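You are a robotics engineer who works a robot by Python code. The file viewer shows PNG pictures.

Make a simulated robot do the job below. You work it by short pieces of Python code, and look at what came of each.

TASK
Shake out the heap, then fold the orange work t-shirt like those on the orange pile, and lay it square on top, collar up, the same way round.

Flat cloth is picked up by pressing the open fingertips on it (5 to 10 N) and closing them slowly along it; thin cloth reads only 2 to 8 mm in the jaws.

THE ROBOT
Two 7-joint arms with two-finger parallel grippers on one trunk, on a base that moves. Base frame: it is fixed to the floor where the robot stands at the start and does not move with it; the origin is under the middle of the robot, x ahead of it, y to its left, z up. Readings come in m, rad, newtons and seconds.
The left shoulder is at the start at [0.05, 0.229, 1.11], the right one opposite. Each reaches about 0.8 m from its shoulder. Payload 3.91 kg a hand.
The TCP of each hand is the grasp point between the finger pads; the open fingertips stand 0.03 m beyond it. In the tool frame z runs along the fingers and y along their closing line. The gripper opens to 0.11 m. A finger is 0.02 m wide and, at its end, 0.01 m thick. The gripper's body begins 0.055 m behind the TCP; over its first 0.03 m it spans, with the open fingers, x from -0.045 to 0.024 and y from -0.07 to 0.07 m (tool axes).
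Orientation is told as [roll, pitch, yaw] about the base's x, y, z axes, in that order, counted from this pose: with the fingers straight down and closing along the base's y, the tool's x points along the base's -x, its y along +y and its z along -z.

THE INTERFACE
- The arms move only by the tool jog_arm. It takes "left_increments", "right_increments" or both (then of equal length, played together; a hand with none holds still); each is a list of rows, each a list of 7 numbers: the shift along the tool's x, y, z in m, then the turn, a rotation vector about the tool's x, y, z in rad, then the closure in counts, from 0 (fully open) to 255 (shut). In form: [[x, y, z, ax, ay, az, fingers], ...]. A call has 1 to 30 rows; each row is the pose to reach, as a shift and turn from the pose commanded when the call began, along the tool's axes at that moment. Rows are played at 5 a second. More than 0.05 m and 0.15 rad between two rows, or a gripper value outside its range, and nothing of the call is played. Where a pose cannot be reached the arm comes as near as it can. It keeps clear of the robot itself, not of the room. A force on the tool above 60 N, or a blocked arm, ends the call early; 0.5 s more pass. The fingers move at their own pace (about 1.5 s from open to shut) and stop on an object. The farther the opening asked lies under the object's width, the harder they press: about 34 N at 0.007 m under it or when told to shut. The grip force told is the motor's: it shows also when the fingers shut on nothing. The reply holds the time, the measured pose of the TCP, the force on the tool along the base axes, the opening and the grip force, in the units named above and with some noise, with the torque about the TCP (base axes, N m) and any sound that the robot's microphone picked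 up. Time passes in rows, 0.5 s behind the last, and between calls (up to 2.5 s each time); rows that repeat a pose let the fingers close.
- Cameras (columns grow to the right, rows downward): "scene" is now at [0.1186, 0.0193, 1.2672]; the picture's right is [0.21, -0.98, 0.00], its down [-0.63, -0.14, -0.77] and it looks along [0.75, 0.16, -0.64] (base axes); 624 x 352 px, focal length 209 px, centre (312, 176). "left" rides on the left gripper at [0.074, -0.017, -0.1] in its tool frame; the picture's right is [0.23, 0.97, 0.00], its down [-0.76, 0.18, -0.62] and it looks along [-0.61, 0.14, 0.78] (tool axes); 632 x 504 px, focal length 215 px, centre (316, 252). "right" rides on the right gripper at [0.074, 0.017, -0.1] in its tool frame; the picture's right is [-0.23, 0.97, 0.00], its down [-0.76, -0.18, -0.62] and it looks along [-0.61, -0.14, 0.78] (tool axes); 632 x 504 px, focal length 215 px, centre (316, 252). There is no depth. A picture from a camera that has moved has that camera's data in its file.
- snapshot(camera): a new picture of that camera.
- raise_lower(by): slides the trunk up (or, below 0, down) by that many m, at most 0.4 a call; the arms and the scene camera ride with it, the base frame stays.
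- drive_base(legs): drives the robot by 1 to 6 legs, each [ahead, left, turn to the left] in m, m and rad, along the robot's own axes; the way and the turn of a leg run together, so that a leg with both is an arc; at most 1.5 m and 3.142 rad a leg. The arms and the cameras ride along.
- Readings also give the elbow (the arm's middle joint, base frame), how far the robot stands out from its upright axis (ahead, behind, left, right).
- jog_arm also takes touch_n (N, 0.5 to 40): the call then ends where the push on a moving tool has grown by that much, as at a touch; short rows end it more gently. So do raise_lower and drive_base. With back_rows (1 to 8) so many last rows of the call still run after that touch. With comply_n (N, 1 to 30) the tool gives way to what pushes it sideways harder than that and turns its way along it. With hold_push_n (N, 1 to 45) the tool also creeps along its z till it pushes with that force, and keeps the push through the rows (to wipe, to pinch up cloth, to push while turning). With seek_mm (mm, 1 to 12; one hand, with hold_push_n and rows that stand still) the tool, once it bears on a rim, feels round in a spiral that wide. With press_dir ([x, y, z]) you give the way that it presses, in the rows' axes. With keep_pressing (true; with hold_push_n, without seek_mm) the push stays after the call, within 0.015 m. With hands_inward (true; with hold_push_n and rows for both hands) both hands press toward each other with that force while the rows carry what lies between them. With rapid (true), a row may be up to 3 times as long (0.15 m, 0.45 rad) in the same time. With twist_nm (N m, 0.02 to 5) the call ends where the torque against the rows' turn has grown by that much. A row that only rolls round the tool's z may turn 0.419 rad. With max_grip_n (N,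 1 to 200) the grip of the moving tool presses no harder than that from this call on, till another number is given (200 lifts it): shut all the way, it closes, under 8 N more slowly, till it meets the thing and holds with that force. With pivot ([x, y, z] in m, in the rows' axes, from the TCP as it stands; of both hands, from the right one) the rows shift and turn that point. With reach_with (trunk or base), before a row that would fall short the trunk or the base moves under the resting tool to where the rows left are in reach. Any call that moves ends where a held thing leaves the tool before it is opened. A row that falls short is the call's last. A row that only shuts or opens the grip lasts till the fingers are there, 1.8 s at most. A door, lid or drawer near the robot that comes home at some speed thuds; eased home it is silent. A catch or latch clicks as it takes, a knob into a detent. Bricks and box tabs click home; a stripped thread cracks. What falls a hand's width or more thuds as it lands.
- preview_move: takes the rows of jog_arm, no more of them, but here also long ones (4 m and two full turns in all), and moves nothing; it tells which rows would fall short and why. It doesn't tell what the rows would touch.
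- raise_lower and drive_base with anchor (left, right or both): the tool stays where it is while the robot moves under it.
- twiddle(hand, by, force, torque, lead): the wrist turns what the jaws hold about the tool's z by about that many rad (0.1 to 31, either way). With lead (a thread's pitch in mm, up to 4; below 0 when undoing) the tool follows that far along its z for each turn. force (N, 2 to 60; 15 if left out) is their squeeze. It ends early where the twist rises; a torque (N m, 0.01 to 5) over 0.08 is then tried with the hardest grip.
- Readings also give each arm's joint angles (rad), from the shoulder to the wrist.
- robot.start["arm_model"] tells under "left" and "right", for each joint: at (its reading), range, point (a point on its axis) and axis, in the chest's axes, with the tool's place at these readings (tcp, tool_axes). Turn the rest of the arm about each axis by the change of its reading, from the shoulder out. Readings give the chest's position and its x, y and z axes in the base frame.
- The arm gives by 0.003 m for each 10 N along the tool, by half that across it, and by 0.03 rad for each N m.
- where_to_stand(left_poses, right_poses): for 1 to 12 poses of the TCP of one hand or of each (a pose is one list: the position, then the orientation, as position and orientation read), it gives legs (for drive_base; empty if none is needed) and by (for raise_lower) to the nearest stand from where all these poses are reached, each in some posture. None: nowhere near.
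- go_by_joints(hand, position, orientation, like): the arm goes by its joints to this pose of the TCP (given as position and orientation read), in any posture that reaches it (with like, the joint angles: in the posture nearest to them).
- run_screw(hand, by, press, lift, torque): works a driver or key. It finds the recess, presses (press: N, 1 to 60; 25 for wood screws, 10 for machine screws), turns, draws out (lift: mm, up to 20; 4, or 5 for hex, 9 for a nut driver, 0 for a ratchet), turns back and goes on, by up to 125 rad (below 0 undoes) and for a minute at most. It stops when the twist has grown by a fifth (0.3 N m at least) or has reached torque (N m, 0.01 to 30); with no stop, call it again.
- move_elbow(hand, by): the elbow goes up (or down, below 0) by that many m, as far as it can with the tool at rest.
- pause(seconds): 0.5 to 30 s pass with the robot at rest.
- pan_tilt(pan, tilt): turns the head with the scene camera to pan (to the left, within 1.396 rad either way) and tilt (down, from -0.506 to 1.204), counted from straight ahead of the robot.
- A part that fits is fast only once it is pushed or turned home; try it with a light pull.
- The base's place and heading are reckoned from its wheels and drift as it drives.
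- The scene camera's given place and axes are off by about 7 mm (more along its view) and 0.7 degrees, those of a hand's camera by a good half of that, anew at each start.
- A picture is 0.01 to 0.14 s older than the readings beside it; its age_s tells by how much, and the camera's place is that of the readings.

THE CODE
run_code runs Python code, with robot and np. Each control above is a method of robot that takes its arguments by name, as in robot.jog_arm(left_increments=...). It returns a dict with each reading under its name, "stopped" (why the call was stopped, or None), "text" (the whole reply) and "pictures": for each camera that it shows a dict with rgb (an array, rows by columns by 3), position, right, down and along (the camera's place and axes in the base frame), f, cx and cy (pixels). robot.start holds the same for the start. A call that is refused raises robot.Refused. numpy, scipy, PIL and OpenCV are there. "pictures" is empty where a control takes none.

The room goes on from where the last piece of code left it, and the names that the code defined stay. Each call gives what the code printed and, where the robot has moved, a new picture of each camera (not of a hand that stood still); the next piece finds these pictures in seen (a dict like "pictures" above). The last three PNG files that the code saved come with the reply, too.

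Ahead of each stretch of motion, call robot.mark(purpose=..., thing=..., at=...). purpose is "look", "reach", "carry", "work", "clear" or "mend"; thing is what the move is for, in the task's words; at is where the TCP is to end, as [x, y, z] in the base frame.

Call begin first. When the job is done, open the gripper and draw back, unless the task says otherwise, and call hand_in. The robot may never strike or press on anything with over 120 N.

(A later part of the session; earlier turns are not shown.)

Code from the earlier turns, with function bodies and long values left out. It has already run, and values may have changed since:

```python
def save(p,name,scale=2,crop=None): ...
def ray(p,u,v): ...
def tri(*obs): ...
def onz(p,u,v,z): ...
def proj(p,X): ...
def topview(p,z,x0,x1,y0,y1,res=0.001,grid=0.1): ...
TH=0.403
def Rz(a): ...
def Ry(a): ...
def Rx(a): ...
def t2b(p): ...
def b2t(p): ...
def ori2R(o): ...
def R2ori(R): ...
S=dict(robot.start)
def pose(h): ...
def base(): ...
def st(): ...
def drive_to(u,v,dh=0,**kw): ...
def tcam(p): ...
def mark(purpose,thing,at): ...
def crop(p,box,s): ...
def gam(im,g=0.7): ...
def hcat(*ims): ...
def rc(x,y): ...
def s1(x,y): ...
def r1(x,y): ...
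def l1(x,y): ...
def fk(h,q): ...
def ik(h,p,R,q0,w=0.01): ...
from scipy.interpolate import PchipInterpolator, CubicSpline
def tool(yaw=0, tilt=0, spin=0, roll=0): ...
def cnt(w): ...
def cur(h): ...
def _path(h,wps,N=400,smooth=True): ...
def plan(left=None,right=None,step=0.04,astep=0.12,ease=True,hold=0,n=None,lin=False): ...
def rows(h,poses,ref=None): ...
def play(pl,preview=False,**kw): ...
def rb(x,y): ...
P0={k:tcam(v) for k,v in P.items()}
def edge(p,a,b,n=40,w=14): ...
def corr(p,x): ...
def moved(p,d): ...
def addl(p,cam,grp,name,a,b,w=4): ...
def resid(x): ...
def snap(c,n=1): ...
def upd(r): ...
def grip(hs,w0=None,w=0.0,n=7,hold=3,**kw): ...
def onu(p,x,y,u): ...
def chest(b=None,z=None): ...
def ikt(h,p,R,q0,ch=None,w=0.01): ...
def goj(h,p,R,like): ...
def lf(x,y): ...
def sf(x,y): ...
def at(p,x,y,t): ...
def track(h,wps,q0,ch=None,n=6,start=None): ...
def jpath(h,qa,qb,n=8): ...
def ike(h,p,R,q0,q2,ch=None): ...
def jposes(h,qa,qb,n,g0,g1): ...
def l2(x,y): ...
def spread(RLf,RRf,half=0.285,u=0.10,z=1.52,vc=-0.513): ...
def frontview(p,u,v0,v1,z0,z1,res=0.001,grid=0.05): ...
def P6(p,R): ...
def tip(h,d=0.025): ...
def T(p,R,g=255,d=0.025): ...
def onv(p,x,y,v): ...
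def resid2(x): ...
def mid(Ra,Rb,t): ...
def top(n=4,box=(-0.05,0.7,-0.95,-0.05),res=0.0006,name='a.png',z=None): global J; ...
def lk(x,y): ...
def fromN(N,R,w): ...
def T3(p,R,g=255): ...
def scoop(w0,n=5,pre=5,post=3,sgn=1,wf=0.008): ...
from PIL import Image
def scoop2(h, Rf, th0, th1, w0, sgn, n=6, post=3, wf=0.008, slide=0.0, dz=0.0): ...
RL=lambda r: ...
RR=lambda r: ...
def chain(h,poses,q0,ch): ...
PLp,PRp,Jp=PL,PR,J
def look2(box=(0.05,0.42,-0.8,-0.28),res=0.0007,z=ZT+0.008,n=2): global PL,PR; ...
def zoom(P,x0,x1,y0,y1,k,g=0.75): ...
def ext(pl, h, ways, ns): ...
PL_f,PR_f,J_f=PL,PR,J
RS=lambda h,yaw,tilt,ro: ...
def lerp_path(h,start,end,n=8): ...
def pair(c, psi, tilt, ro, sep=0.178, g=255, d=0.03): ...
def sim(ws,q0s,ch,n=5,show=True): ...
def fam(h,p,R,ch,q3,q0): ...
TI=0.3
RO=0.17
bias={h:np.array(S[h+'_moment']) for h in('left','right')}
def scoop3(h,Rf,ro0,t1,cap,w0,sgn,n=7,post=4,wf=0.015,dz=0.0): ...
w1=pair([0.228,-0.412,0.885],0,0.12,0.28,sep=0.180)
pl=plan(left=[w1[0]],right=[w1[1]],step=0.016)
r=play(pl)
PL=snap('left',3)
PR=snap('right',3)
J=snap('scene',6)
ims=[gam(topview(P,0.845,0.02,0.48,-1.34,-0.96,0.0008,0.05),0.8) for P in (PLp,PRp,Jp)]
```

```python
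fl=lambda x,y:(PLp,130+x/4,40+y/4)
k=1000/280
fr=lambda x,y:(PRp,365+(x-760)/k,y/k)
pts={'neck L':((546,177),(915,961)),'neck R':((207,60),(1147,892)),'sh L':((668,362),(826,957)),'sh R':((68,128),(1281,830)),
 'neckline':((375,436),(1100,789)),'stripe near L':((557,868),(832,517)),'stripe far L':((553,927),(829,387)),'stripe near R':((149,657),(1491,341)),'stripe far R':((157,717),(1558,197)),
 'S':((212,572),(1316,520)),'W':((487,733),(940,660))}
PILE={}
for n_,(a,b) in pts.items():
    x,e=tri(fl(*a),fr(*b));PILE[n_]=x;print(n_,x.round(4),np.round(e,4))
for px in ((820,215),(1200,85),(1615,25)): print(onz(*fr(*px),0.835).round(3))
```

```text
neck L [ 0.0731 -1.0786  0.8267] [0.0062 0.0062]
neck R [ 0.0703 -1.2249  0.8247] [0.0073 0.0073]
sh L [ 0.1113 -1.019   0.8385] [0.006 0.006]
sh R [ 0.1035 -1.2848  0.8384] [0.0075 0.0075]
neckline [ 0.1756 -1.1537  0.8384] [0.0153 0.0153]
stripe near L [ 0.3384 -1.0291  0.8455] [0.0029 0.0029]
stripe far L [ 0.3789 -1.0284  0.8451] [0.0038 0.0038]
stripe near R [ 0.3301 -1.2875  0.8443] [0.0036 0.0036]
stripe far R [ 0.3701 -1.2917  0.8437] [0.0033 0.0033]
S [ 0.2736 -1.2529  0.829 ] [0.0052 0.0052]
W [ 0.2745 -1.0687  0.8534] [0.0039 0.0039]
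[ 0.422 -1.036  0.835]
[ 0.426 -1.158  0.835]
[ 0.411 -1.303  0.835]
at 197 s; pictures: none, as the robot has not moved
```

```python
def pairpath(keys,m=5,g=255):
    # keys: rows [u,v,z,psi,tilt,ro,sep]
    K=np.array(keys,float);s=np.concatenate([[0],np.cumsum(np.maximum(np.linalg.norm(np.diff(K[:,:3],axis=0),axis=1),0.2*np.abs(np.diff(K[:,3]))+1e-3))])
    f=PchipInterpolator(s,K);ts=np.linspace(0,s[-1],m*(len(K)-1)+1)[1:]
    ws=[pair(k[:3],k[3],k[4],k[5],k[6],g) for k in f(ts)]
    return [w[0] for w in ws],[w[1] for w in ws]
keys=[[0.228,-0.412,0.885,0,0.12,0.28,0.180],[0.25,-0.395,1.02,-0.18,-0.35,0.25,0.181],[0.335,-0.355,1.118,-0.75,-0.75,0.22,0.182],[0.53,-0.335,1.17,-np.pi/2,-1.1,0.2,0.182]]
Lw,Rw=pairpath(keys,3)
pl=plan(left=Lw,right=Rw,step=0.028,astep=0.10)
r=play(pl,preview=True)
for h in ('left','right'):
    q=np.array(S[h+'_joint angles'])
    for i,(p,R,g) in enumerate(pl[h]):
        q,e1,e2,el=ikt(h,p,R,q,chest())
        if i%5==0 or i==len(pl[h])-1: print(h,i,q.round(2),round(e1,4),el.round(2))
if 'every row' in r['text']:
    mark('carry','folded orange work t-shirt',[0.503,-0.335,1.183])
    r=play(pl);st()
    J=snap('scene',4);Image.fromarray(zoom(J,160,480,20,260,4)).save('a.png')
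```

```text
24 rows: every row is in reach
left 0 [ 1.55 -0.   -1.88  1.97  1.14 -1.35  0.51] 0.0 [ 0.18 -0.12  1.19]
left 5 [ 1.81 -0.1  -1.68  1.83  1.57 -1.74  0.11] 0.0 [ 0.17 -0.15  1.27]
left 10 [ 1.99  0.04 -1.7   1.88  1.5  -1.86 -0.44] 0.0 [ 0.16 -0.11  1.32]
left 15 [ 2.09  0.29 -1.83  1.94  1.16 -1.62 -1.03] 0.0 [ 0.14 -0.03  1.34]
left 20 [ 2.03  0.48 -1.93  1.71  0.88 -1.04 -1.55] 0.0 [0.13 0.03 1.32]
left 23 [ 1.97  0.48 -1.94  1.47  0.92 -0.72 -1.81] 0.0 [0.14 0.02 1.3 ]
right 0 [ 1.48  0.21 -1.75  1.08 -1.39  1.6  -0.69] 0.0 [ 0.17 -0.61  1.17]
right 5 [ 1.57  0.48 -1.51  1.27 -1.2   1.51 -0.66] 0.0 [ 0.15 -0.69  1.2 ]
right 10 [ 1.59  0.65 -1.39  1.41 -1.18  1.23 -0.38] 0.0 [ 0.13 -0.73  1.21]
right 15 [ 1.64  0.74 -1.43  1.58 -1.49  0.88  0.14] 0.0 [ 0.11 -0.76  1.22]
right 20 [ 1.67  0.63 -1.48  1.56 -2.13  0.84  0.85] 0.0 [ 0.13 -0.73  1.23]
right 23 [ 1.66  0.52 -1.49  1.46 -2.34  0.91  1.06] 0.0 [ 0.15 -0.7   1.23]
["left joints allow a turn about the tool's z of: [1.571, -6.109]", "right joints allow a turn about the tool's z of: [2.618, -4.712]"]
t 202.3 stopped None base [-0.1778 -0.328  -0.013 ] chest z 1.1985 out [0.72, 0.3, 0.42, 0.43]
left [ 0.5047 -0.2387  1.1829] z [ 0.87 -0.19 -0.45] y [-0.17 -0.98  0.09] F [ 0.2 -0.5 -1. ] open 0.0081 g 14.8 
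    q [1.998, 0.459, -1.998, 1.461, 0.934, -0.702, -1.778] elb [0.14 0.02 1.31]
right [ 0.5036 -0.4317  1.1838] z [ 0.87  0.2  -0.44] y [ 0.18 -0.98 -0.09] F [ 0.2  0.3 -1.1] open 0.0076 g 30.2 
    q [1.702, 0.52, -1.545, 1.456, -2.318, 0.885, 1.086] elb [ 0.14 -0.7   1.23]
at 202 s; pictures: scene, right, left, a.png
```

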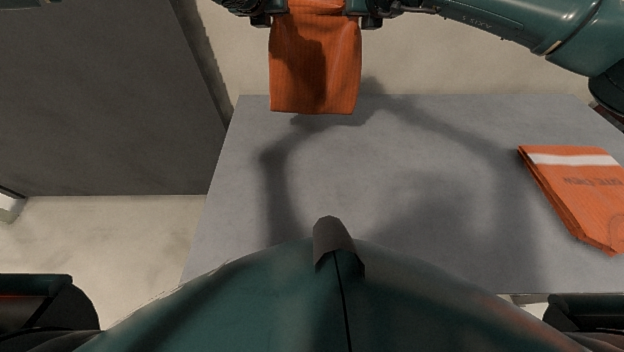

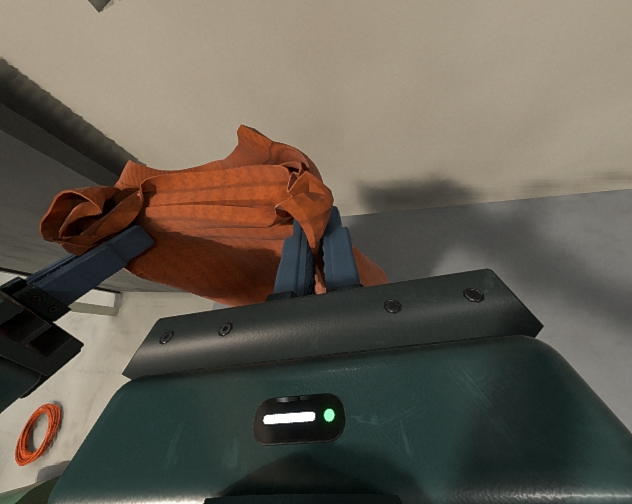

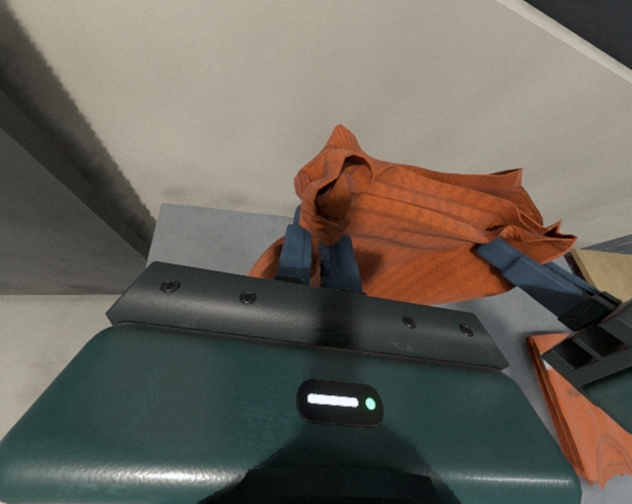

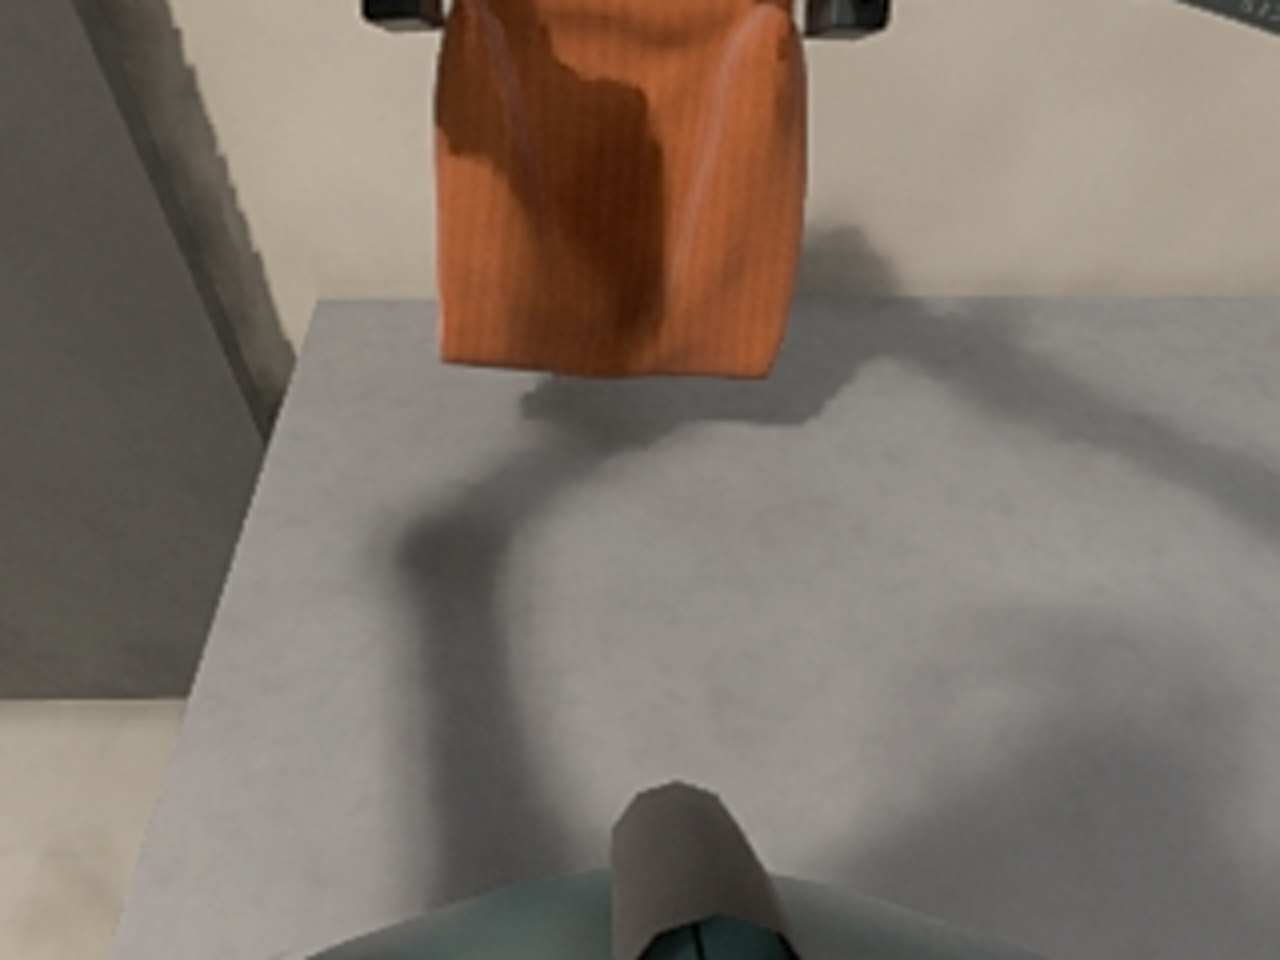

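```python
for px in ((160+443/4,20+360/4),(160+605/4,20+376/4),(160+770/4,20+377/4)):
    o,d=ray(J,*px);print((o+d*(0.53-o[0])/d[0]).round(3))
names=[]
for n_,v in list(globals().items()):
    if isinstance(v,dict) and 'rgb' in v: names.append((n_,np.round(v['position'],2),np.round(v['along'],2)))
    elif isinstance(v,(list,tuple)) and v and isinstance(v[0],dict) and 'rgb' in v[0]: names+= [(n_+'[%d]'%i,np.round(x['position'],2),np.round(x['along'],2)) for i,x in enumerate(v)]
    elif isinstance(v,dict) and v and all(isinstance(x,dict) and 'rgb' in x for x in v.values()): names+= [(n_+'[%r]'%i,np.round(x['position'],2),np.round(x['along'],2)) for i,x in v.items()]
for x in names: print(x)
```

```text
[ 0.53  -0.189  0.901]
[ 0.53  -0.327  0.885]
[ 0.53  -0.47   0.884]
("seen['scene']", array([0.32, 0.16, 1.33]), array([ 0.54,  0.22, -0.81]))
("seen['right']", array([0.86, 0.23, 1.29]), array([ 0.24,  0.42, -0.88]))
("seen['left']", array([0.76, 0.48, 1.29]), array([ 0.47, -0.12, -0.88]))
('v', array([0.28, 0.21, 1.22]), array([ 0.61,  0.15, -0.78]))
("P['scene']", array([0.12, 0.02, 1.27]), array([ 0.75,  0.16, -0.64]))
("P['right']", array([ 0.28, -0.04,  1.25]), array([ 0.61, -0.14, -0.78]))
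("P['left']", array([0.28, 0.21, 1.22]), array([ 0.61,  0.15, -0.78]))
("A['scene']", array([-0.18, -0.5 ,  1.44]), array([ 0.75,  0.16, -0.64]))
("A['left']", array([-0.02, -0.31,  1.39]), array([ 0.61,  0.15, -0.78]))
("A['right']", array([-0.02, -0.55,  1.42]), array([ 0.61, -0.14, -0.78]))
("A0['scene']", array([-0.18, -0.5 ,  1.44]), array([ 0.75,  0.16, -0.64]))
("A0['left']", array([-0.02, -0.31,  1.39]), array([ 0.61,  0.15, -0.78]))
("A0['right']", array([-0.02, -0.55,  1.42]), array([ 0.61, -0.14, -0.78]))
('B', array([ 0.01, -0.5 ,  1.  ]), array([ 0.62,  0.07, -0.78]))
('C', array([ 0.05, -0.47,  0.94]), array([ 0.62, -0.01, -0.78]))
("P0['scene']", array([-0.31, -0.37,  1.27]), array([ 0.75, -0.14, -0.64]))
("P0['right']", array([-0.19, -0.49,  1.25]), array([ 0.5 , -0.37, -0.78]))
("P0['left']", array([-0.09, -0.26,  1.22]), array([ 0.62, -0.1 , -0.78]))
("A2['scene']", array([-0.18, -0.5 ,  1.44]), array([ 0.75,  0.16, -0.64]))
("A2['left']", array([-0.02, -0.31,  1.39]), array([ 0.61,  0.15, -0.78]))
('Bc', array([ 0.01, -0.5 ,  1.  ]), array([ 0.62,  0.07, -0.78]))
('Cc', array([ 0.06, -0.47,  0.94]), array([ 0.63, -0.01, -0.78]))
('D', array([ 0.02, -0.46,  0.92]), array([ 0.75, -0.14, -0.65]))
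("E['scene']", array([-0.17, -0.51,  1.5 ]), array([ 0.98, -0.  , -0.2 ]))
("E['left']", array([-0.02, -0.31,  1.39]), array([ 0.61,  0.14, -0.78]))
("E['right']", array([ 0.07, -0.57,  1.73]), array([0.59, 0.13, 0.8 ]))
("F['scene']", array([-0.17, -0.51,  1.5 ]), array([ 0.98, -0.  , -0.2 ]))
("F['left']", array([ 0.05, -0.21,  1.18]), array([ 0.38, -0.71,  0.59]))
("F2['scene']", array([-0.17, -0.51,  1.5 ]), array([ 0.98, -0.  , -0.2 ]))
("F2['left']", array([ 0.05, -0.47,  1.08]), array([0.06, 0.13, 0.99]))
("F3['scene']", array([-0.17, -0.51,  1.5 ]), array([ 0.98, -0.  , -0.2 ]))
("F3['left']", array([ 0.11, -0.49,  1.15]), array([0.06, 0.13, 0.99]))
('H', array([-0.17, -0.51,  1.48]), array([ 0.91, -0.  , -0.41]))
("H2['scene']", array([-0.19, -0.51,  1.43]), array([ 0.58, -0.  , -0.81]))
("H2['left']", array([-0.14, -0.1 ,  1.46]), array([ 0.49, -0.87,  0.09]))
("H2['right']", array([-0.21, -0.84,  1.48]), array([ 0.97,  0.23, -0.09]))
('J', array([-0.07, -0.32,  1.35]), array([ 0.58, -0.01, -0.81]))
('Jr', array([-0.07, -0.52,  1.21]), array([ 0.58,  0.  , -0.81]))
('JL', array([ 0.4 , -0.15,  0.89]), array([ 0.86, -0.48, -0.16]))
('JR', array([ 0.39, -0.8 ,  0.91]), array([ 0.96, -0.07, -0.27]))
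('K', array([ 0.06, -0.83,  0.99]), array([ 0.6 ,  0.02, -0.8 ]))
('KR', array([ 0.42, -0.9 ,  0.97]), array([-0.61,  0.22, -0.76]))
('JP', array([-0.06, -0.51,  1.35]), array([ 0.58, -0.  , -0.81]))
('PR', array([ 0.37, -0.32,  0.99]), array([-0.36, -0.69, -0.63]))
('PL', array([ 0.09, -0.32,  0.99]), array([ 0.34, -0.68, -0.64]))
('PS', array([-0.07, -0.66,  1.35]), array([ 0.58, -0.01, -0.81]))
('PLp', array([ 0.06, -0.87,  1.13]), array([ 0.6 , -0.18, -0.78]))
('PRp', array([ 0.43, -0.9 ,  1.13]), array([-0.62, -0.01, -0.79]))
('Jp', array([-0.07, -0.66,  1.35]), array([ 0.58, -0.01, -0.81]))
('PL_f', array([ 0.04, -0.3 ,  1.  ]), array([ 0.61, -0.33, -0.72]))
('PR_f', array([ 0.41, -0.31,  1.  ]), array([-0.61, -0.21, -0.76]))
('J_f', array([-0.07, -0.32,  1.35]), array([ 0.58, -0.01, -0.81]))
at 202 s; pictures: none, as the robot has not moved
```

```python
mark('look','floor on the way to the orange pile',[0.503,-0.335,1.183])
r=upd(robot.pan_tilt(pan=-1.39,tilt=0.8))
Jq=snap('scene',3)
Image.fromarray(zoom(Jq,0,624,0,352,2)).save('a.png')
Image.fromarray(gam(topview(Jq,0.0,-1.1,0.3,-2.2,-0.5,0.002,0.2),0.8)).save('b.png')
```

```text
at 204 s; pictures: scene, a.png, b.png
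```

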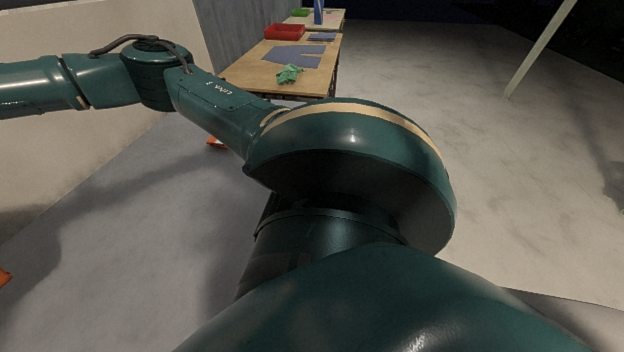

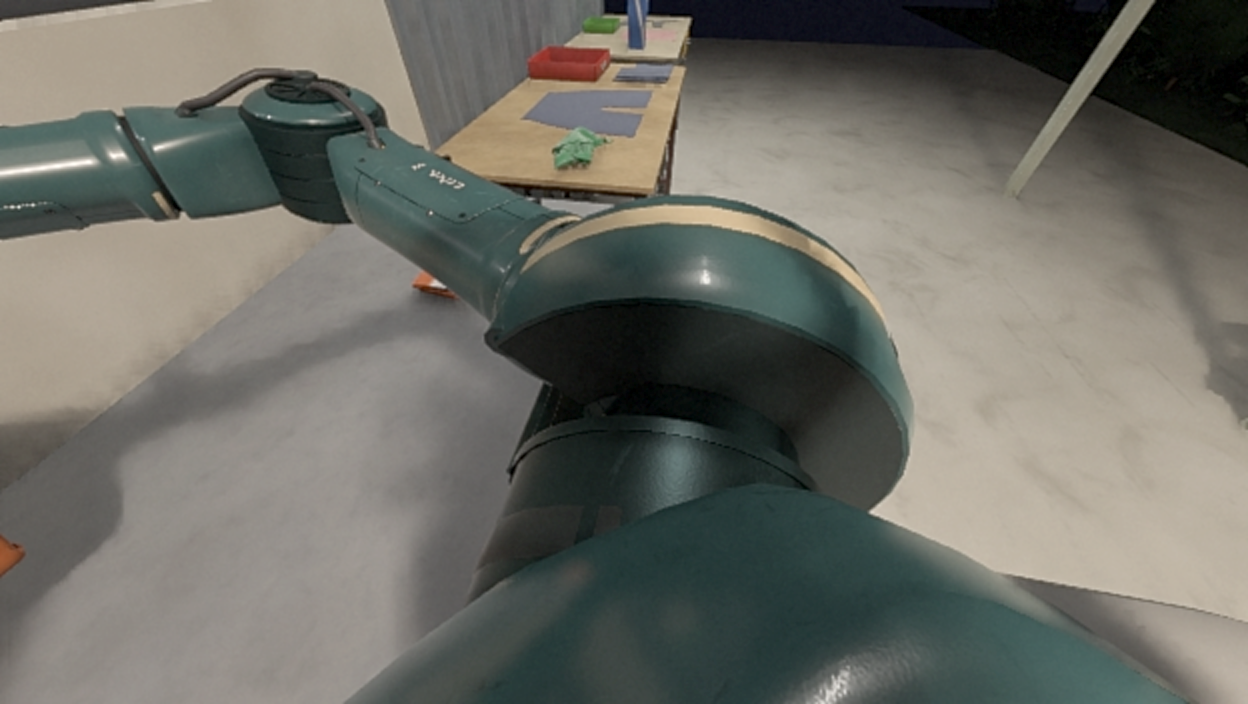

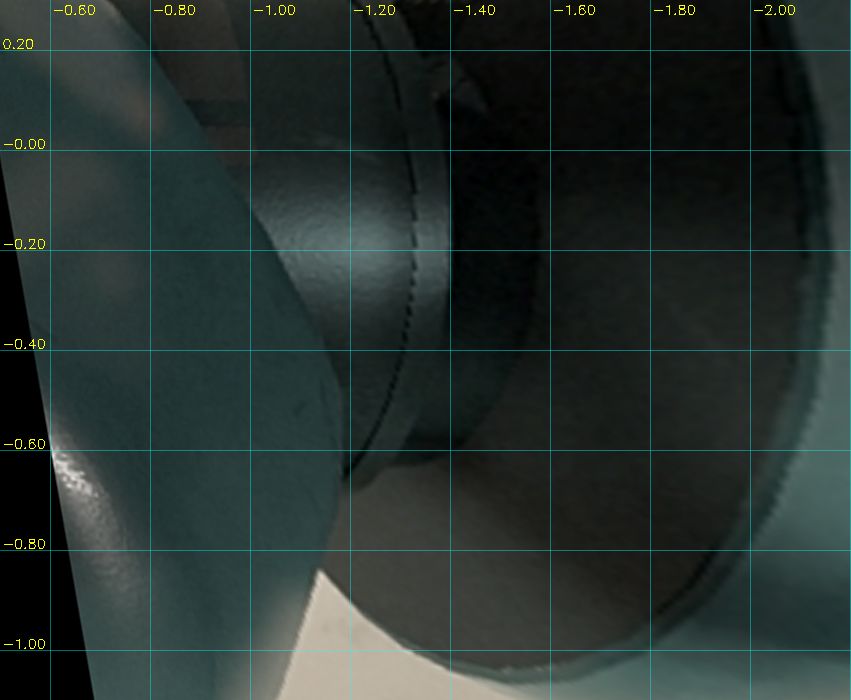

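```python
ims=[gam(topview(P_,0.0,-1.1,0.2,-1.9,-0.5,0.003,0.2),0.8) for P_ in (PLp,PRp,PL_f,P0['scene'])]
Image.fromarray(np.vstack([np.hstack(ims[:2]),np.hstack(ims[2:])])).save('a.png')
```

```text
at 204 s; pictures: a.png
```

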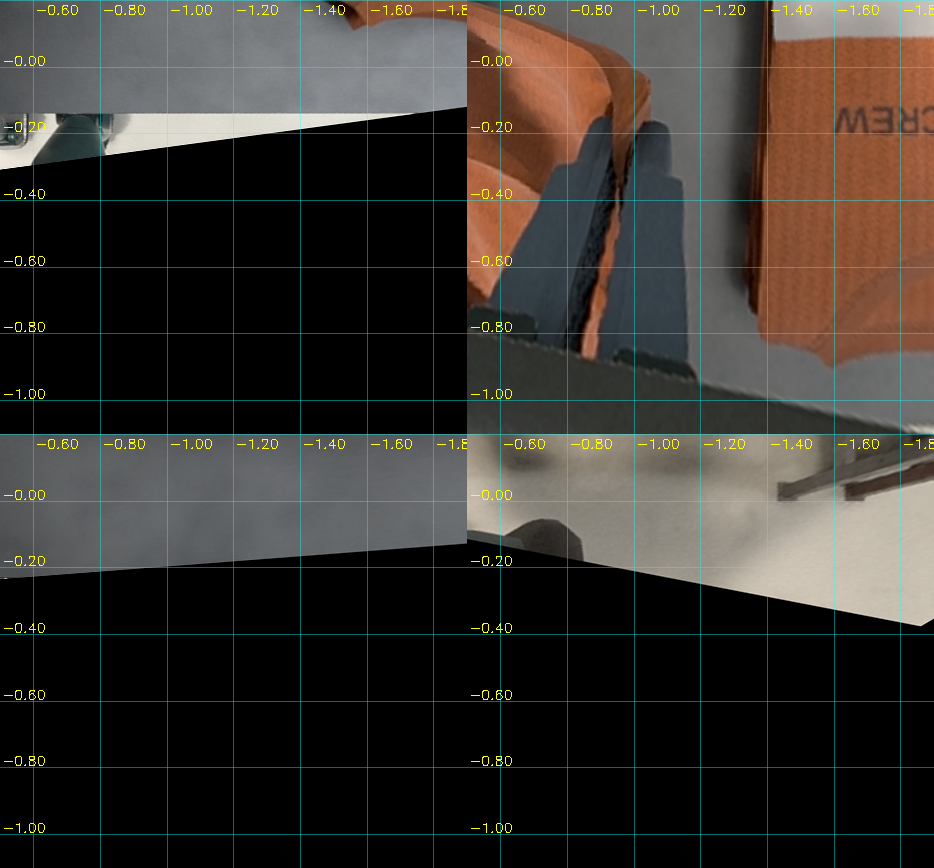

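```python
mark('carry','folded orange work t-shirt',[0.28,-1.16,1.183])
r=upd(robot.pan_tilt(pan=0,tilt=0.72))
r=drive_to(-0.39,-1.145,-0.02);print(r['stopped']);st()
J=snap('scene',6);Image.fromarray(zoom(J,180,450,0,290,4)).save('a.png')
Image.fromarray(gam(topview(J,0.84,-0.02,0.5,-1.38,-0.92,0.0006,0.05),0.8)).save('b.png')
```

```text
None
t 213.9 stopped None base [-0.3885 -1.1527 -0.025 ] chest z 1.1984 out [0.72, 0.3, 0.42, 0.43]
left [ 0.2982 -1.0726  1.1824] z [ 0.87 -0.2  -0.45] y [-0.18 -0.98  0.09] F [ 0.3 -0.4 -0.8] open 0.0081 g 14.1 
    q [1.998, 0.459, -1.998, 1.461, 0.932, -0.703, -1.777] elb [-0.07 -0.81  1.31]
right [ 0.2946 -1.2656  1.1836] z [ 0.88  0.19 -0.44] y [ 0.17 -0.98 -0.09] F [-0.3  0.4 -0.5] open 0.0076 g 30.1 
    q [1.7, 0.52, -1.545, 1.456, -2.318, 0.885, 1.086] elb [-0.07 -1.53  1.23]
at 214 s; pictures: scene, right, left, a.png, b.png
```

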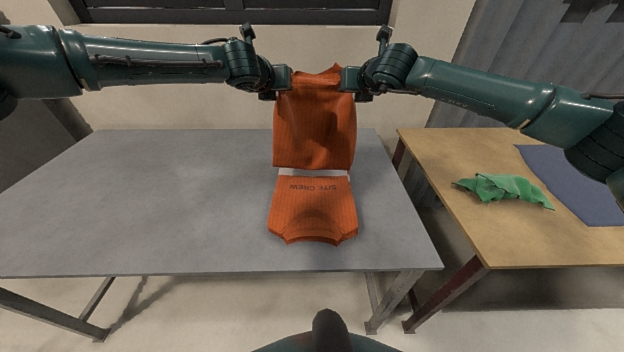

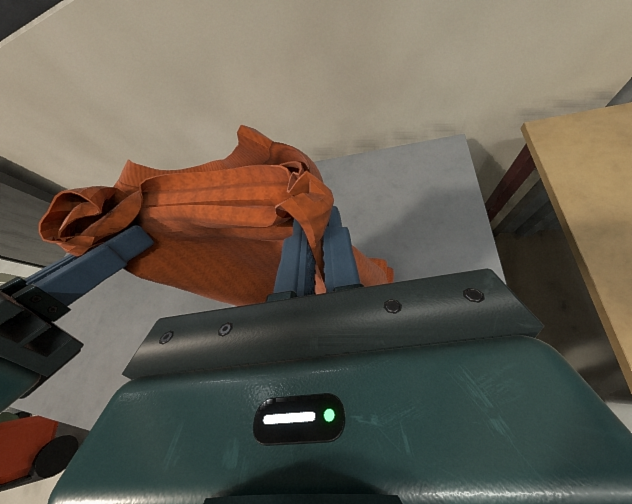

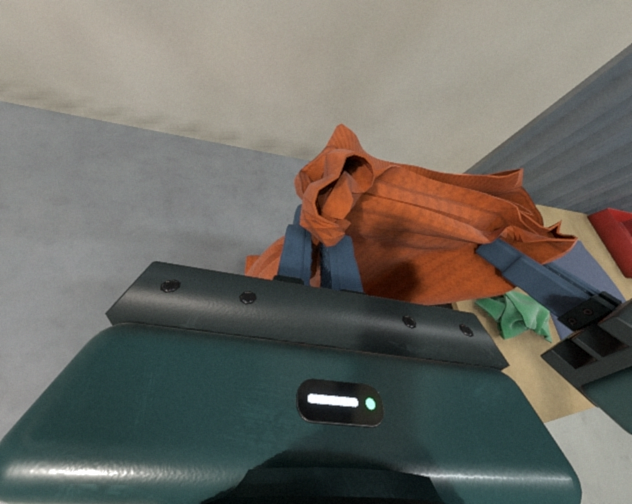

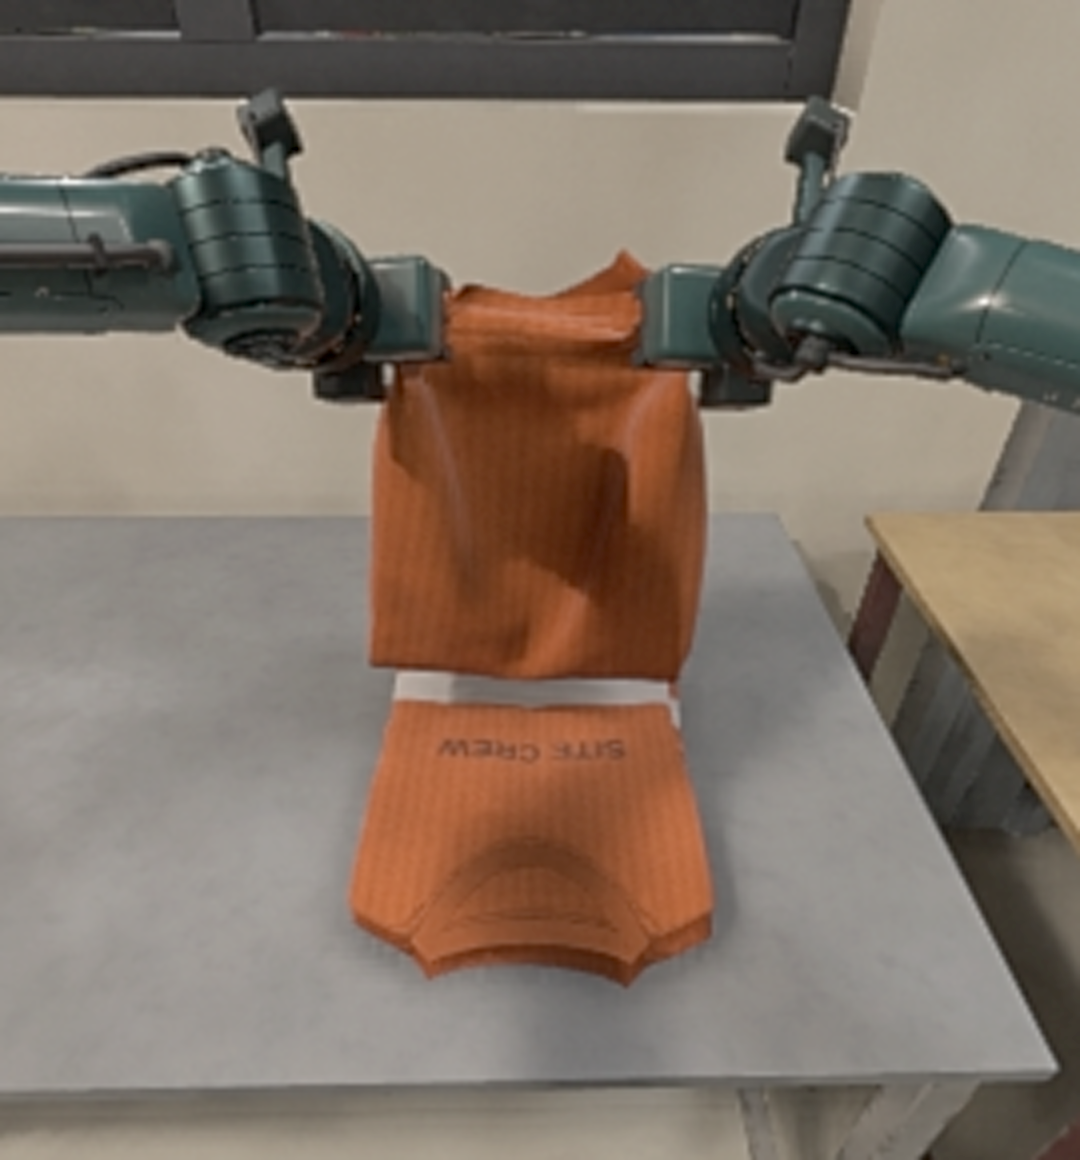

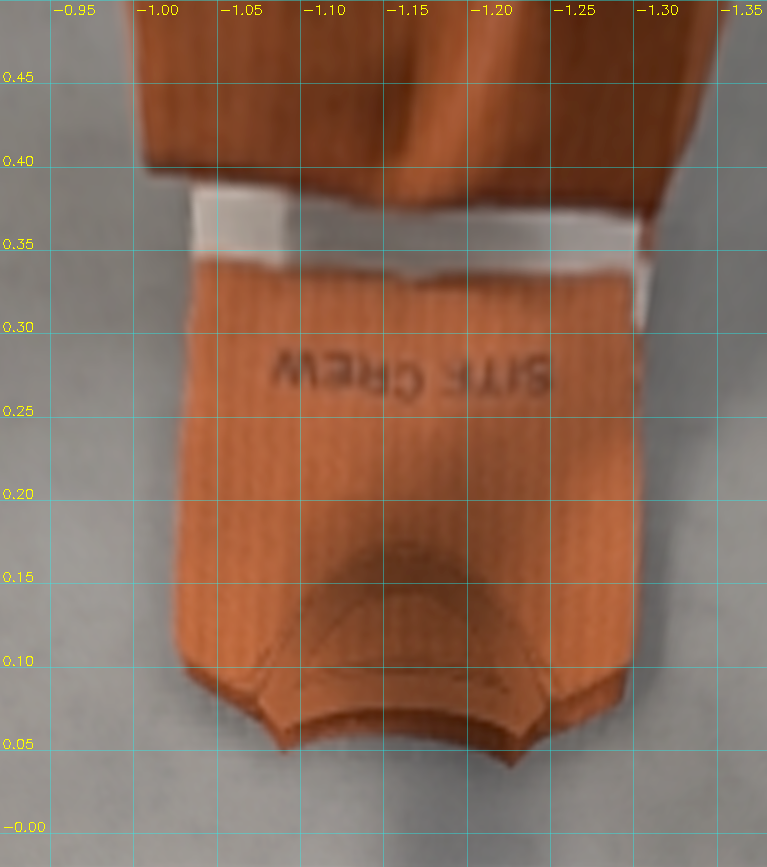

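```python
PL=snap('left',5);PR=snap('right',5);J=snap('scene',8)
Image.fromarray(np.hstack([zoom(PL,230,310,215,295,9,0.7),zoom(PR,335,415,215,295,9,0.7)])).save('a.png')
Image.fromarray(zoom(J,255,375,140,260,9)).save('b.png')
print(PL['position'],PR['position'],J['position'])
for X in ([0.42,-1.04,0.835],[0.41,-1.305,0.835],[0.325,-1.0226,0.896],[0.325,-1.30,0.877]):
    print(X,(proj(PL,X)-[230,215])*9,(proj(PR,X)-[335,215])*9+[720,0])
print(tip('left',0.03),tip('right',0.03))
```

```text
[ 0.2469 -1.0338  1.2901] [ 0.2446 -1.3061  1.2921] [-0.2634 -1.1467  1.3676]
[0.42, -1.04, 0.835] [209.8373 404.1666] [152.2254 435.4873]
[0.41, -1.305, 0.835] [1197.4636  469.981 ] [1136.8669  430.693 ]
[0.325, -1.0226, 0.896] [105.7544 750.5774] [-90.0604 728.1582]
[0.325, -1.3, 0.877] [1316.5646  745.7042] [1129.0434  752.4781]
[ 0.3244 -1.0787  1.169 ] [ 0.3209 -1.2599  1.1703]
at 215 s; pictures: a.png, b.png
```

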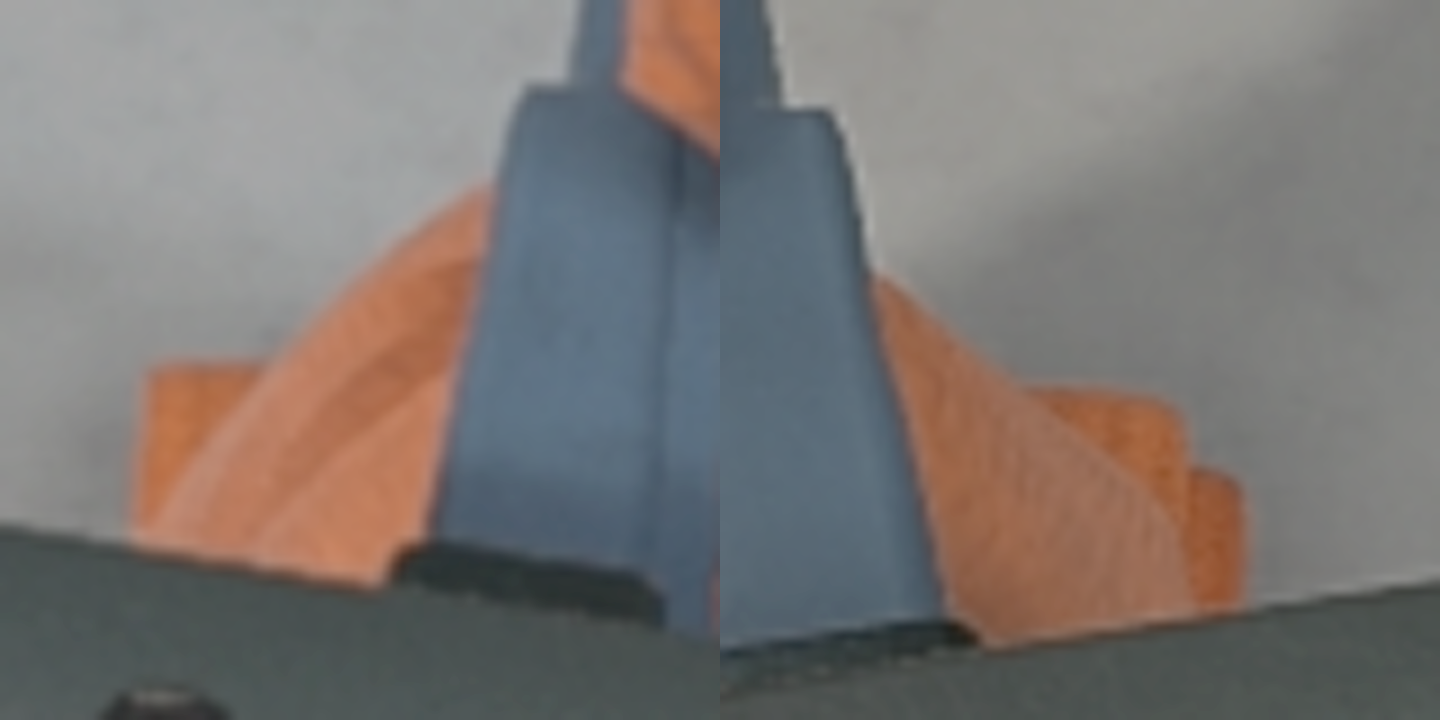

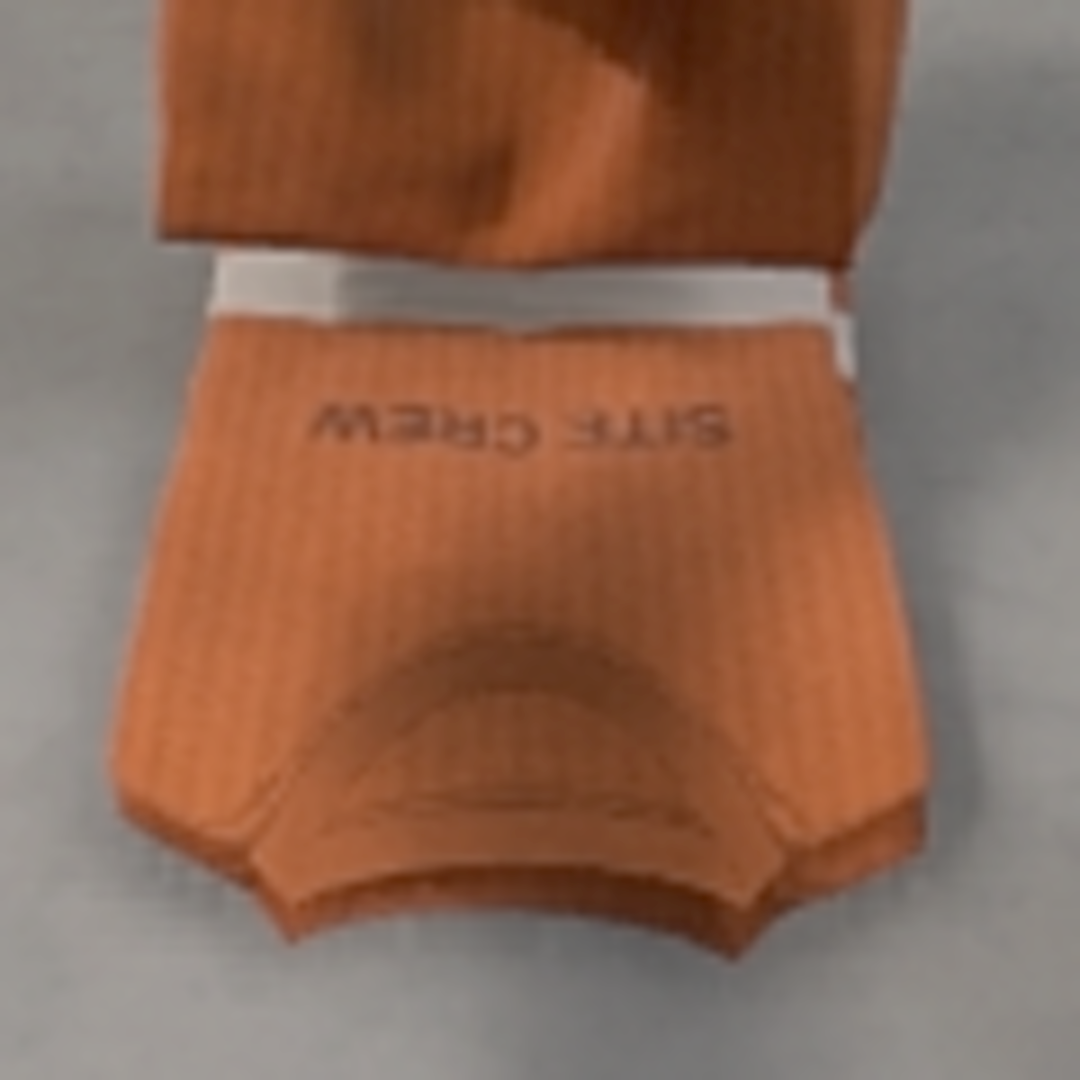

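```python
print(onz(PL,230+148/9,215+365/9,0.838),onz(PR,335+(1180-720)/9,215+400/9,0.838))
print(proj(J,(tip('left',-0.055)+tip('right',-0.055))/2), 180+543.5/4)
PSI=-np.pi/2-0.035
def pair2(c,psi,tilt,ro,sep,dz=0.0,g=255):
    a,b=pair(c,psi,tilt,ro,sep,g)
    return (a[0]-[0,0,dz/2],a[1],a[2]),(b[0]+[0,0,dz/2],b[1],b[2])
w=pair2([0.414,-1.178,1.143],PSI,-1.1,0.2,0.184,0.007)
wm=pair2([0.385,-1.175,1.163],PSI,-1.1,0.2,0.183,0.005)
pl=plan(left=[wm[0],w[0]],right=[wm[1],w[1]],step=0.014)
r=play(pl,preview=True)
if 'every row' in r['text']:
    mark('carry','folded orange work t-shirt',[0.388,-1.177,1.156])
    r=play(pl);st()
    PL=snap('left',5);PR=snap('right',5);J=snap('scene',8)
    Image.fromarray(zoom(J,250,380,60,260,6)).save('b.png')
    Image.fromarray(gam(topview(J,0.84,-0.02,0.55,-1.38,-0.92,0.0006,0.05),0.8)).save('a.png')
```

```text
[ 0.4283 -1.0253  0.838 ] [ 0.4163 -1.3152  0.838 ]
[315.8218  83.7074] 315.875
9 rows: every row is in reach
["left joints allow a turn about the tool's z of: [0.698, -6.283]", "right joints allow a turn about the tool's z of: [2.793, -4.014]"]
t 217.0 stopped None base [-0.3884 -1.1528 -0.025 ] chest z 1.1984 out [0.81, 0.3, 0.35, 0.36]
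left [ 0.3904 -1.08    1.153 ] z [ 0.87 -0.23 -0.45] y [-0.21 -0.97  0.09] F [-0.1 -0.6 -1.1] open 0.0081 g 14.7 
    q [1.805, 0.223, -1.967, 0.871, 1.26, -0.487, -2.238] elb [-0.03 -0.88  1.26]
right [ 0.3841 -1.2757  1.1595] z [ 0.88  0.17 -0.44] y [ 0.15 -0.98 -0.09] F [-0.3  0.8 -1. ] open 0.0076 g 30.2 
    q [1.634, 0.286, -1.529, 0.904, -2.161, 0.67, 0.782] elb [-0.04 -1.46  1.22]
at 217 s; pictures: scene, right, left, b.png, a.png
```

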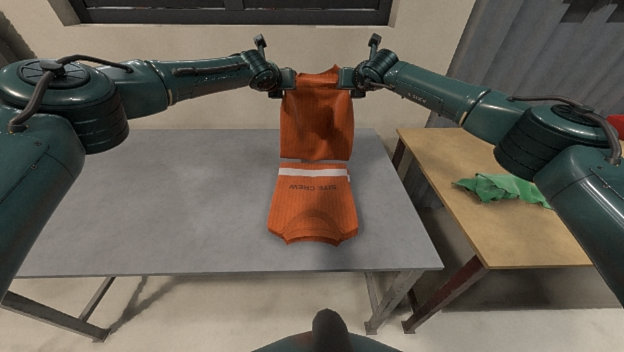

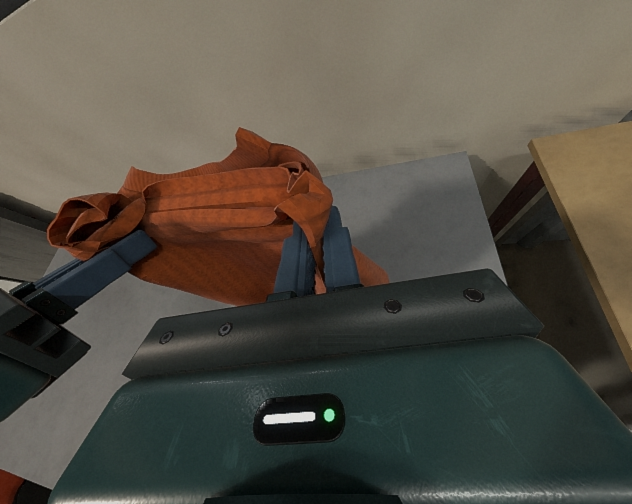

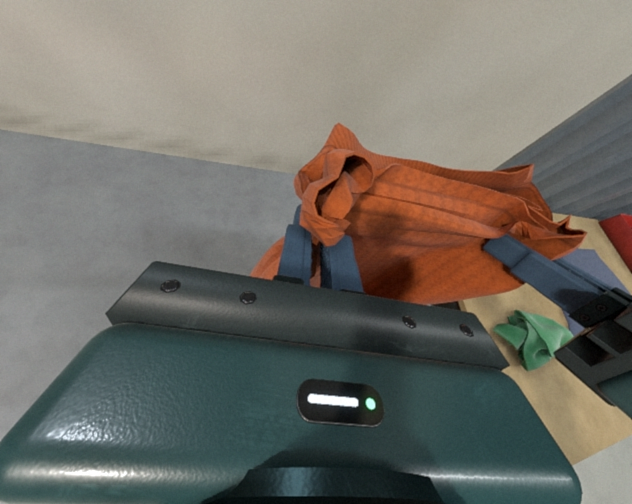

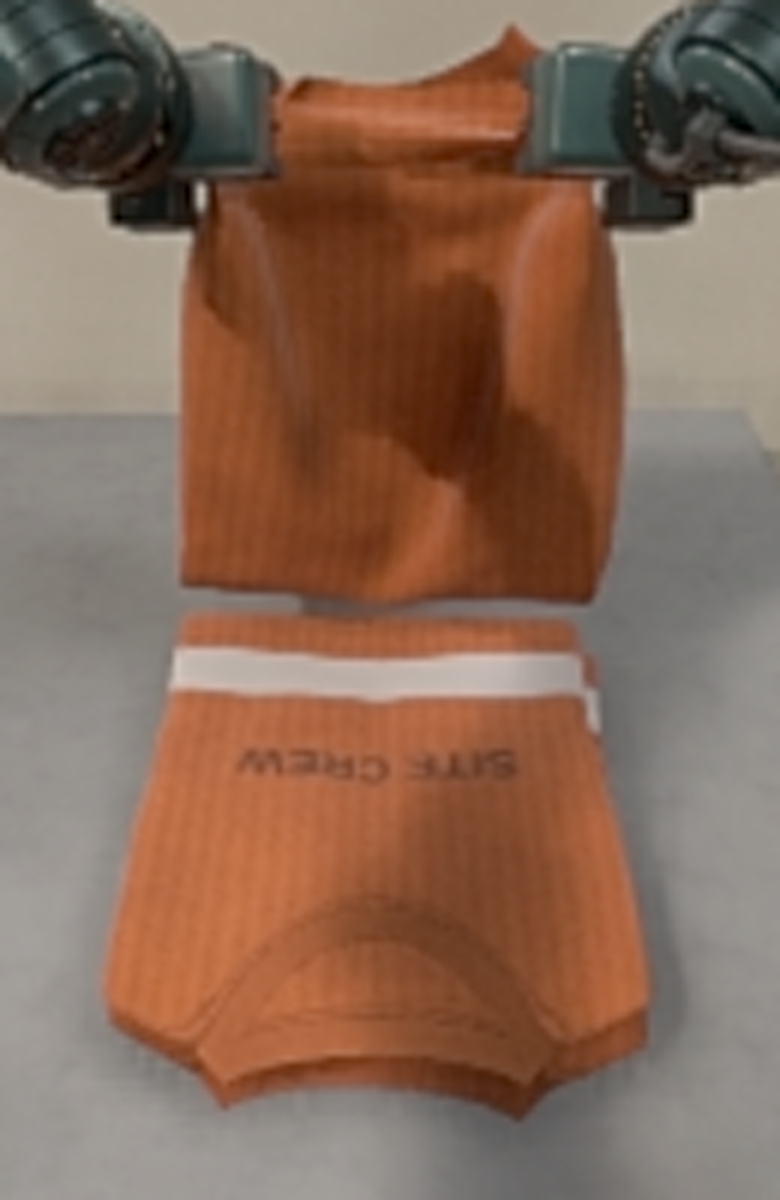

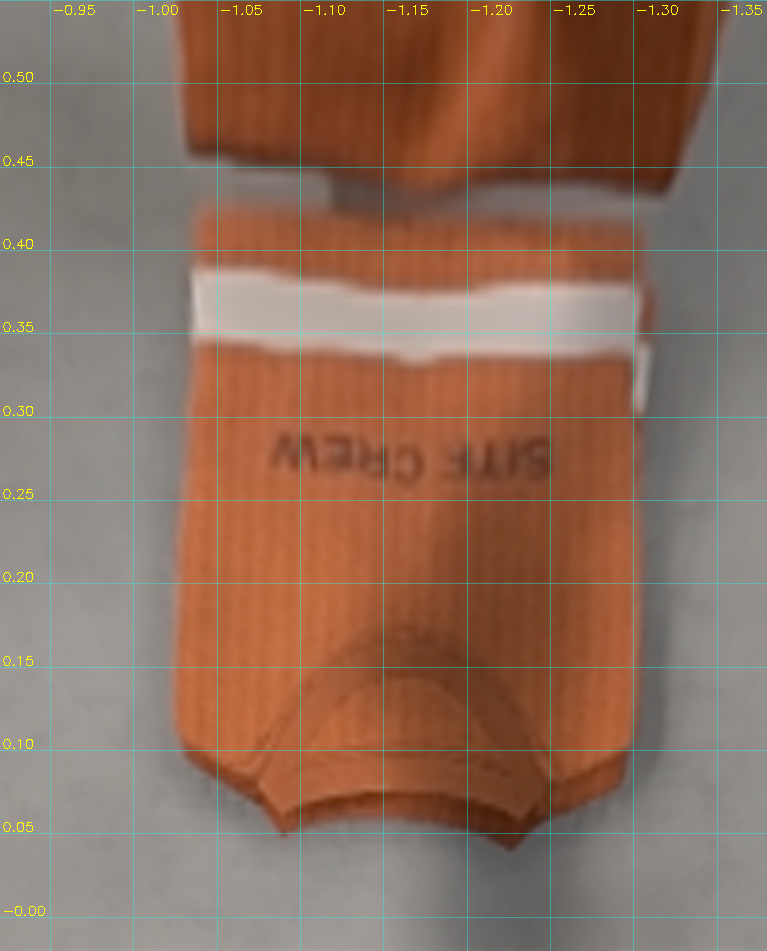

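```python
ks=[([0.414,-1.175,1.124],0.007),([0.388,-1.173,1.104],0.006),([0.338,-1.171,1.066],0.005),([0.29,-1.169,1.024],0.004)]
ws=[pair2(c,PSI,-1.1,0.2,0.184,dz) for c,dz in ks]
pl=plan(left=[w[0] for w in ws],right=[w[1] for w in ws],step=0.014)
r=play(pl,preview=True)
def lookp(n=6):
    global PL,PR,J
    PL=snap('left',3);PR=snap('right',3);J=snap('scene',n)
    a=topview(PL,0.85,0.0,0.5,-1.38,-0.96,0.0008,0.05);b=topview(PR,0.85,0.0,0.5,-1.38,-0.96,0.0008,0.05);c=topview(J,0.85,0.0,0.5,-1.38,-0.96,0.0008,0.05)
    Image.fromarray(np.hstack([gam(x,0.8) for x in (a,c,b)])).save('a.png')
if 'every row' in r['text']:
    mark('carry','folded orange work t-shirt',[0.264,-1.168,1.037])
    r=play(pl);st();lookp()
    Image.fromarray(zoom(J,230,400,90,260,6)).save('b.png')
```

```text
15 rows: every row is in reach
["left joints allow a turn about the tool's z of: [2.269, -5.76]", "right joints allow a turn about the tool's z of: [2.094, -5.411]"]
t 221.3 stopped None base [-0.3884 -1.1528 -0.025 ] chest z 1.1976 out [0.68, 0.3, 0.44, 0.44]
left [ 0.2675 -1.0702  1.0349] z [ 0.87 -0.23 -0.44] y [-0.22 -0.97  0.09] F [ 0.2 -0.5 -0.5] open 0.0081 g 15.1 
    q [1.658, 0.545, -1.943, 1.606, 0.396, -0.742, -1.478] elb [-0.05 -0.79  1.21]
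right [ 0.2601 -1.2651  1.04  ] z [ 0.88  0.16 -0.44] y [ 0.14 -0.99 -0.09] F [ 0.2  0.4 -0.5] open 0.0076 g 30.1 
    q [1.421, 0.574, -1.595, 1.62, -2.756, 0.881, 1.403] elb [-0.08 -1.54  1.16]
at 222 s; pictures: scene, right, left, a.png, b.png
```

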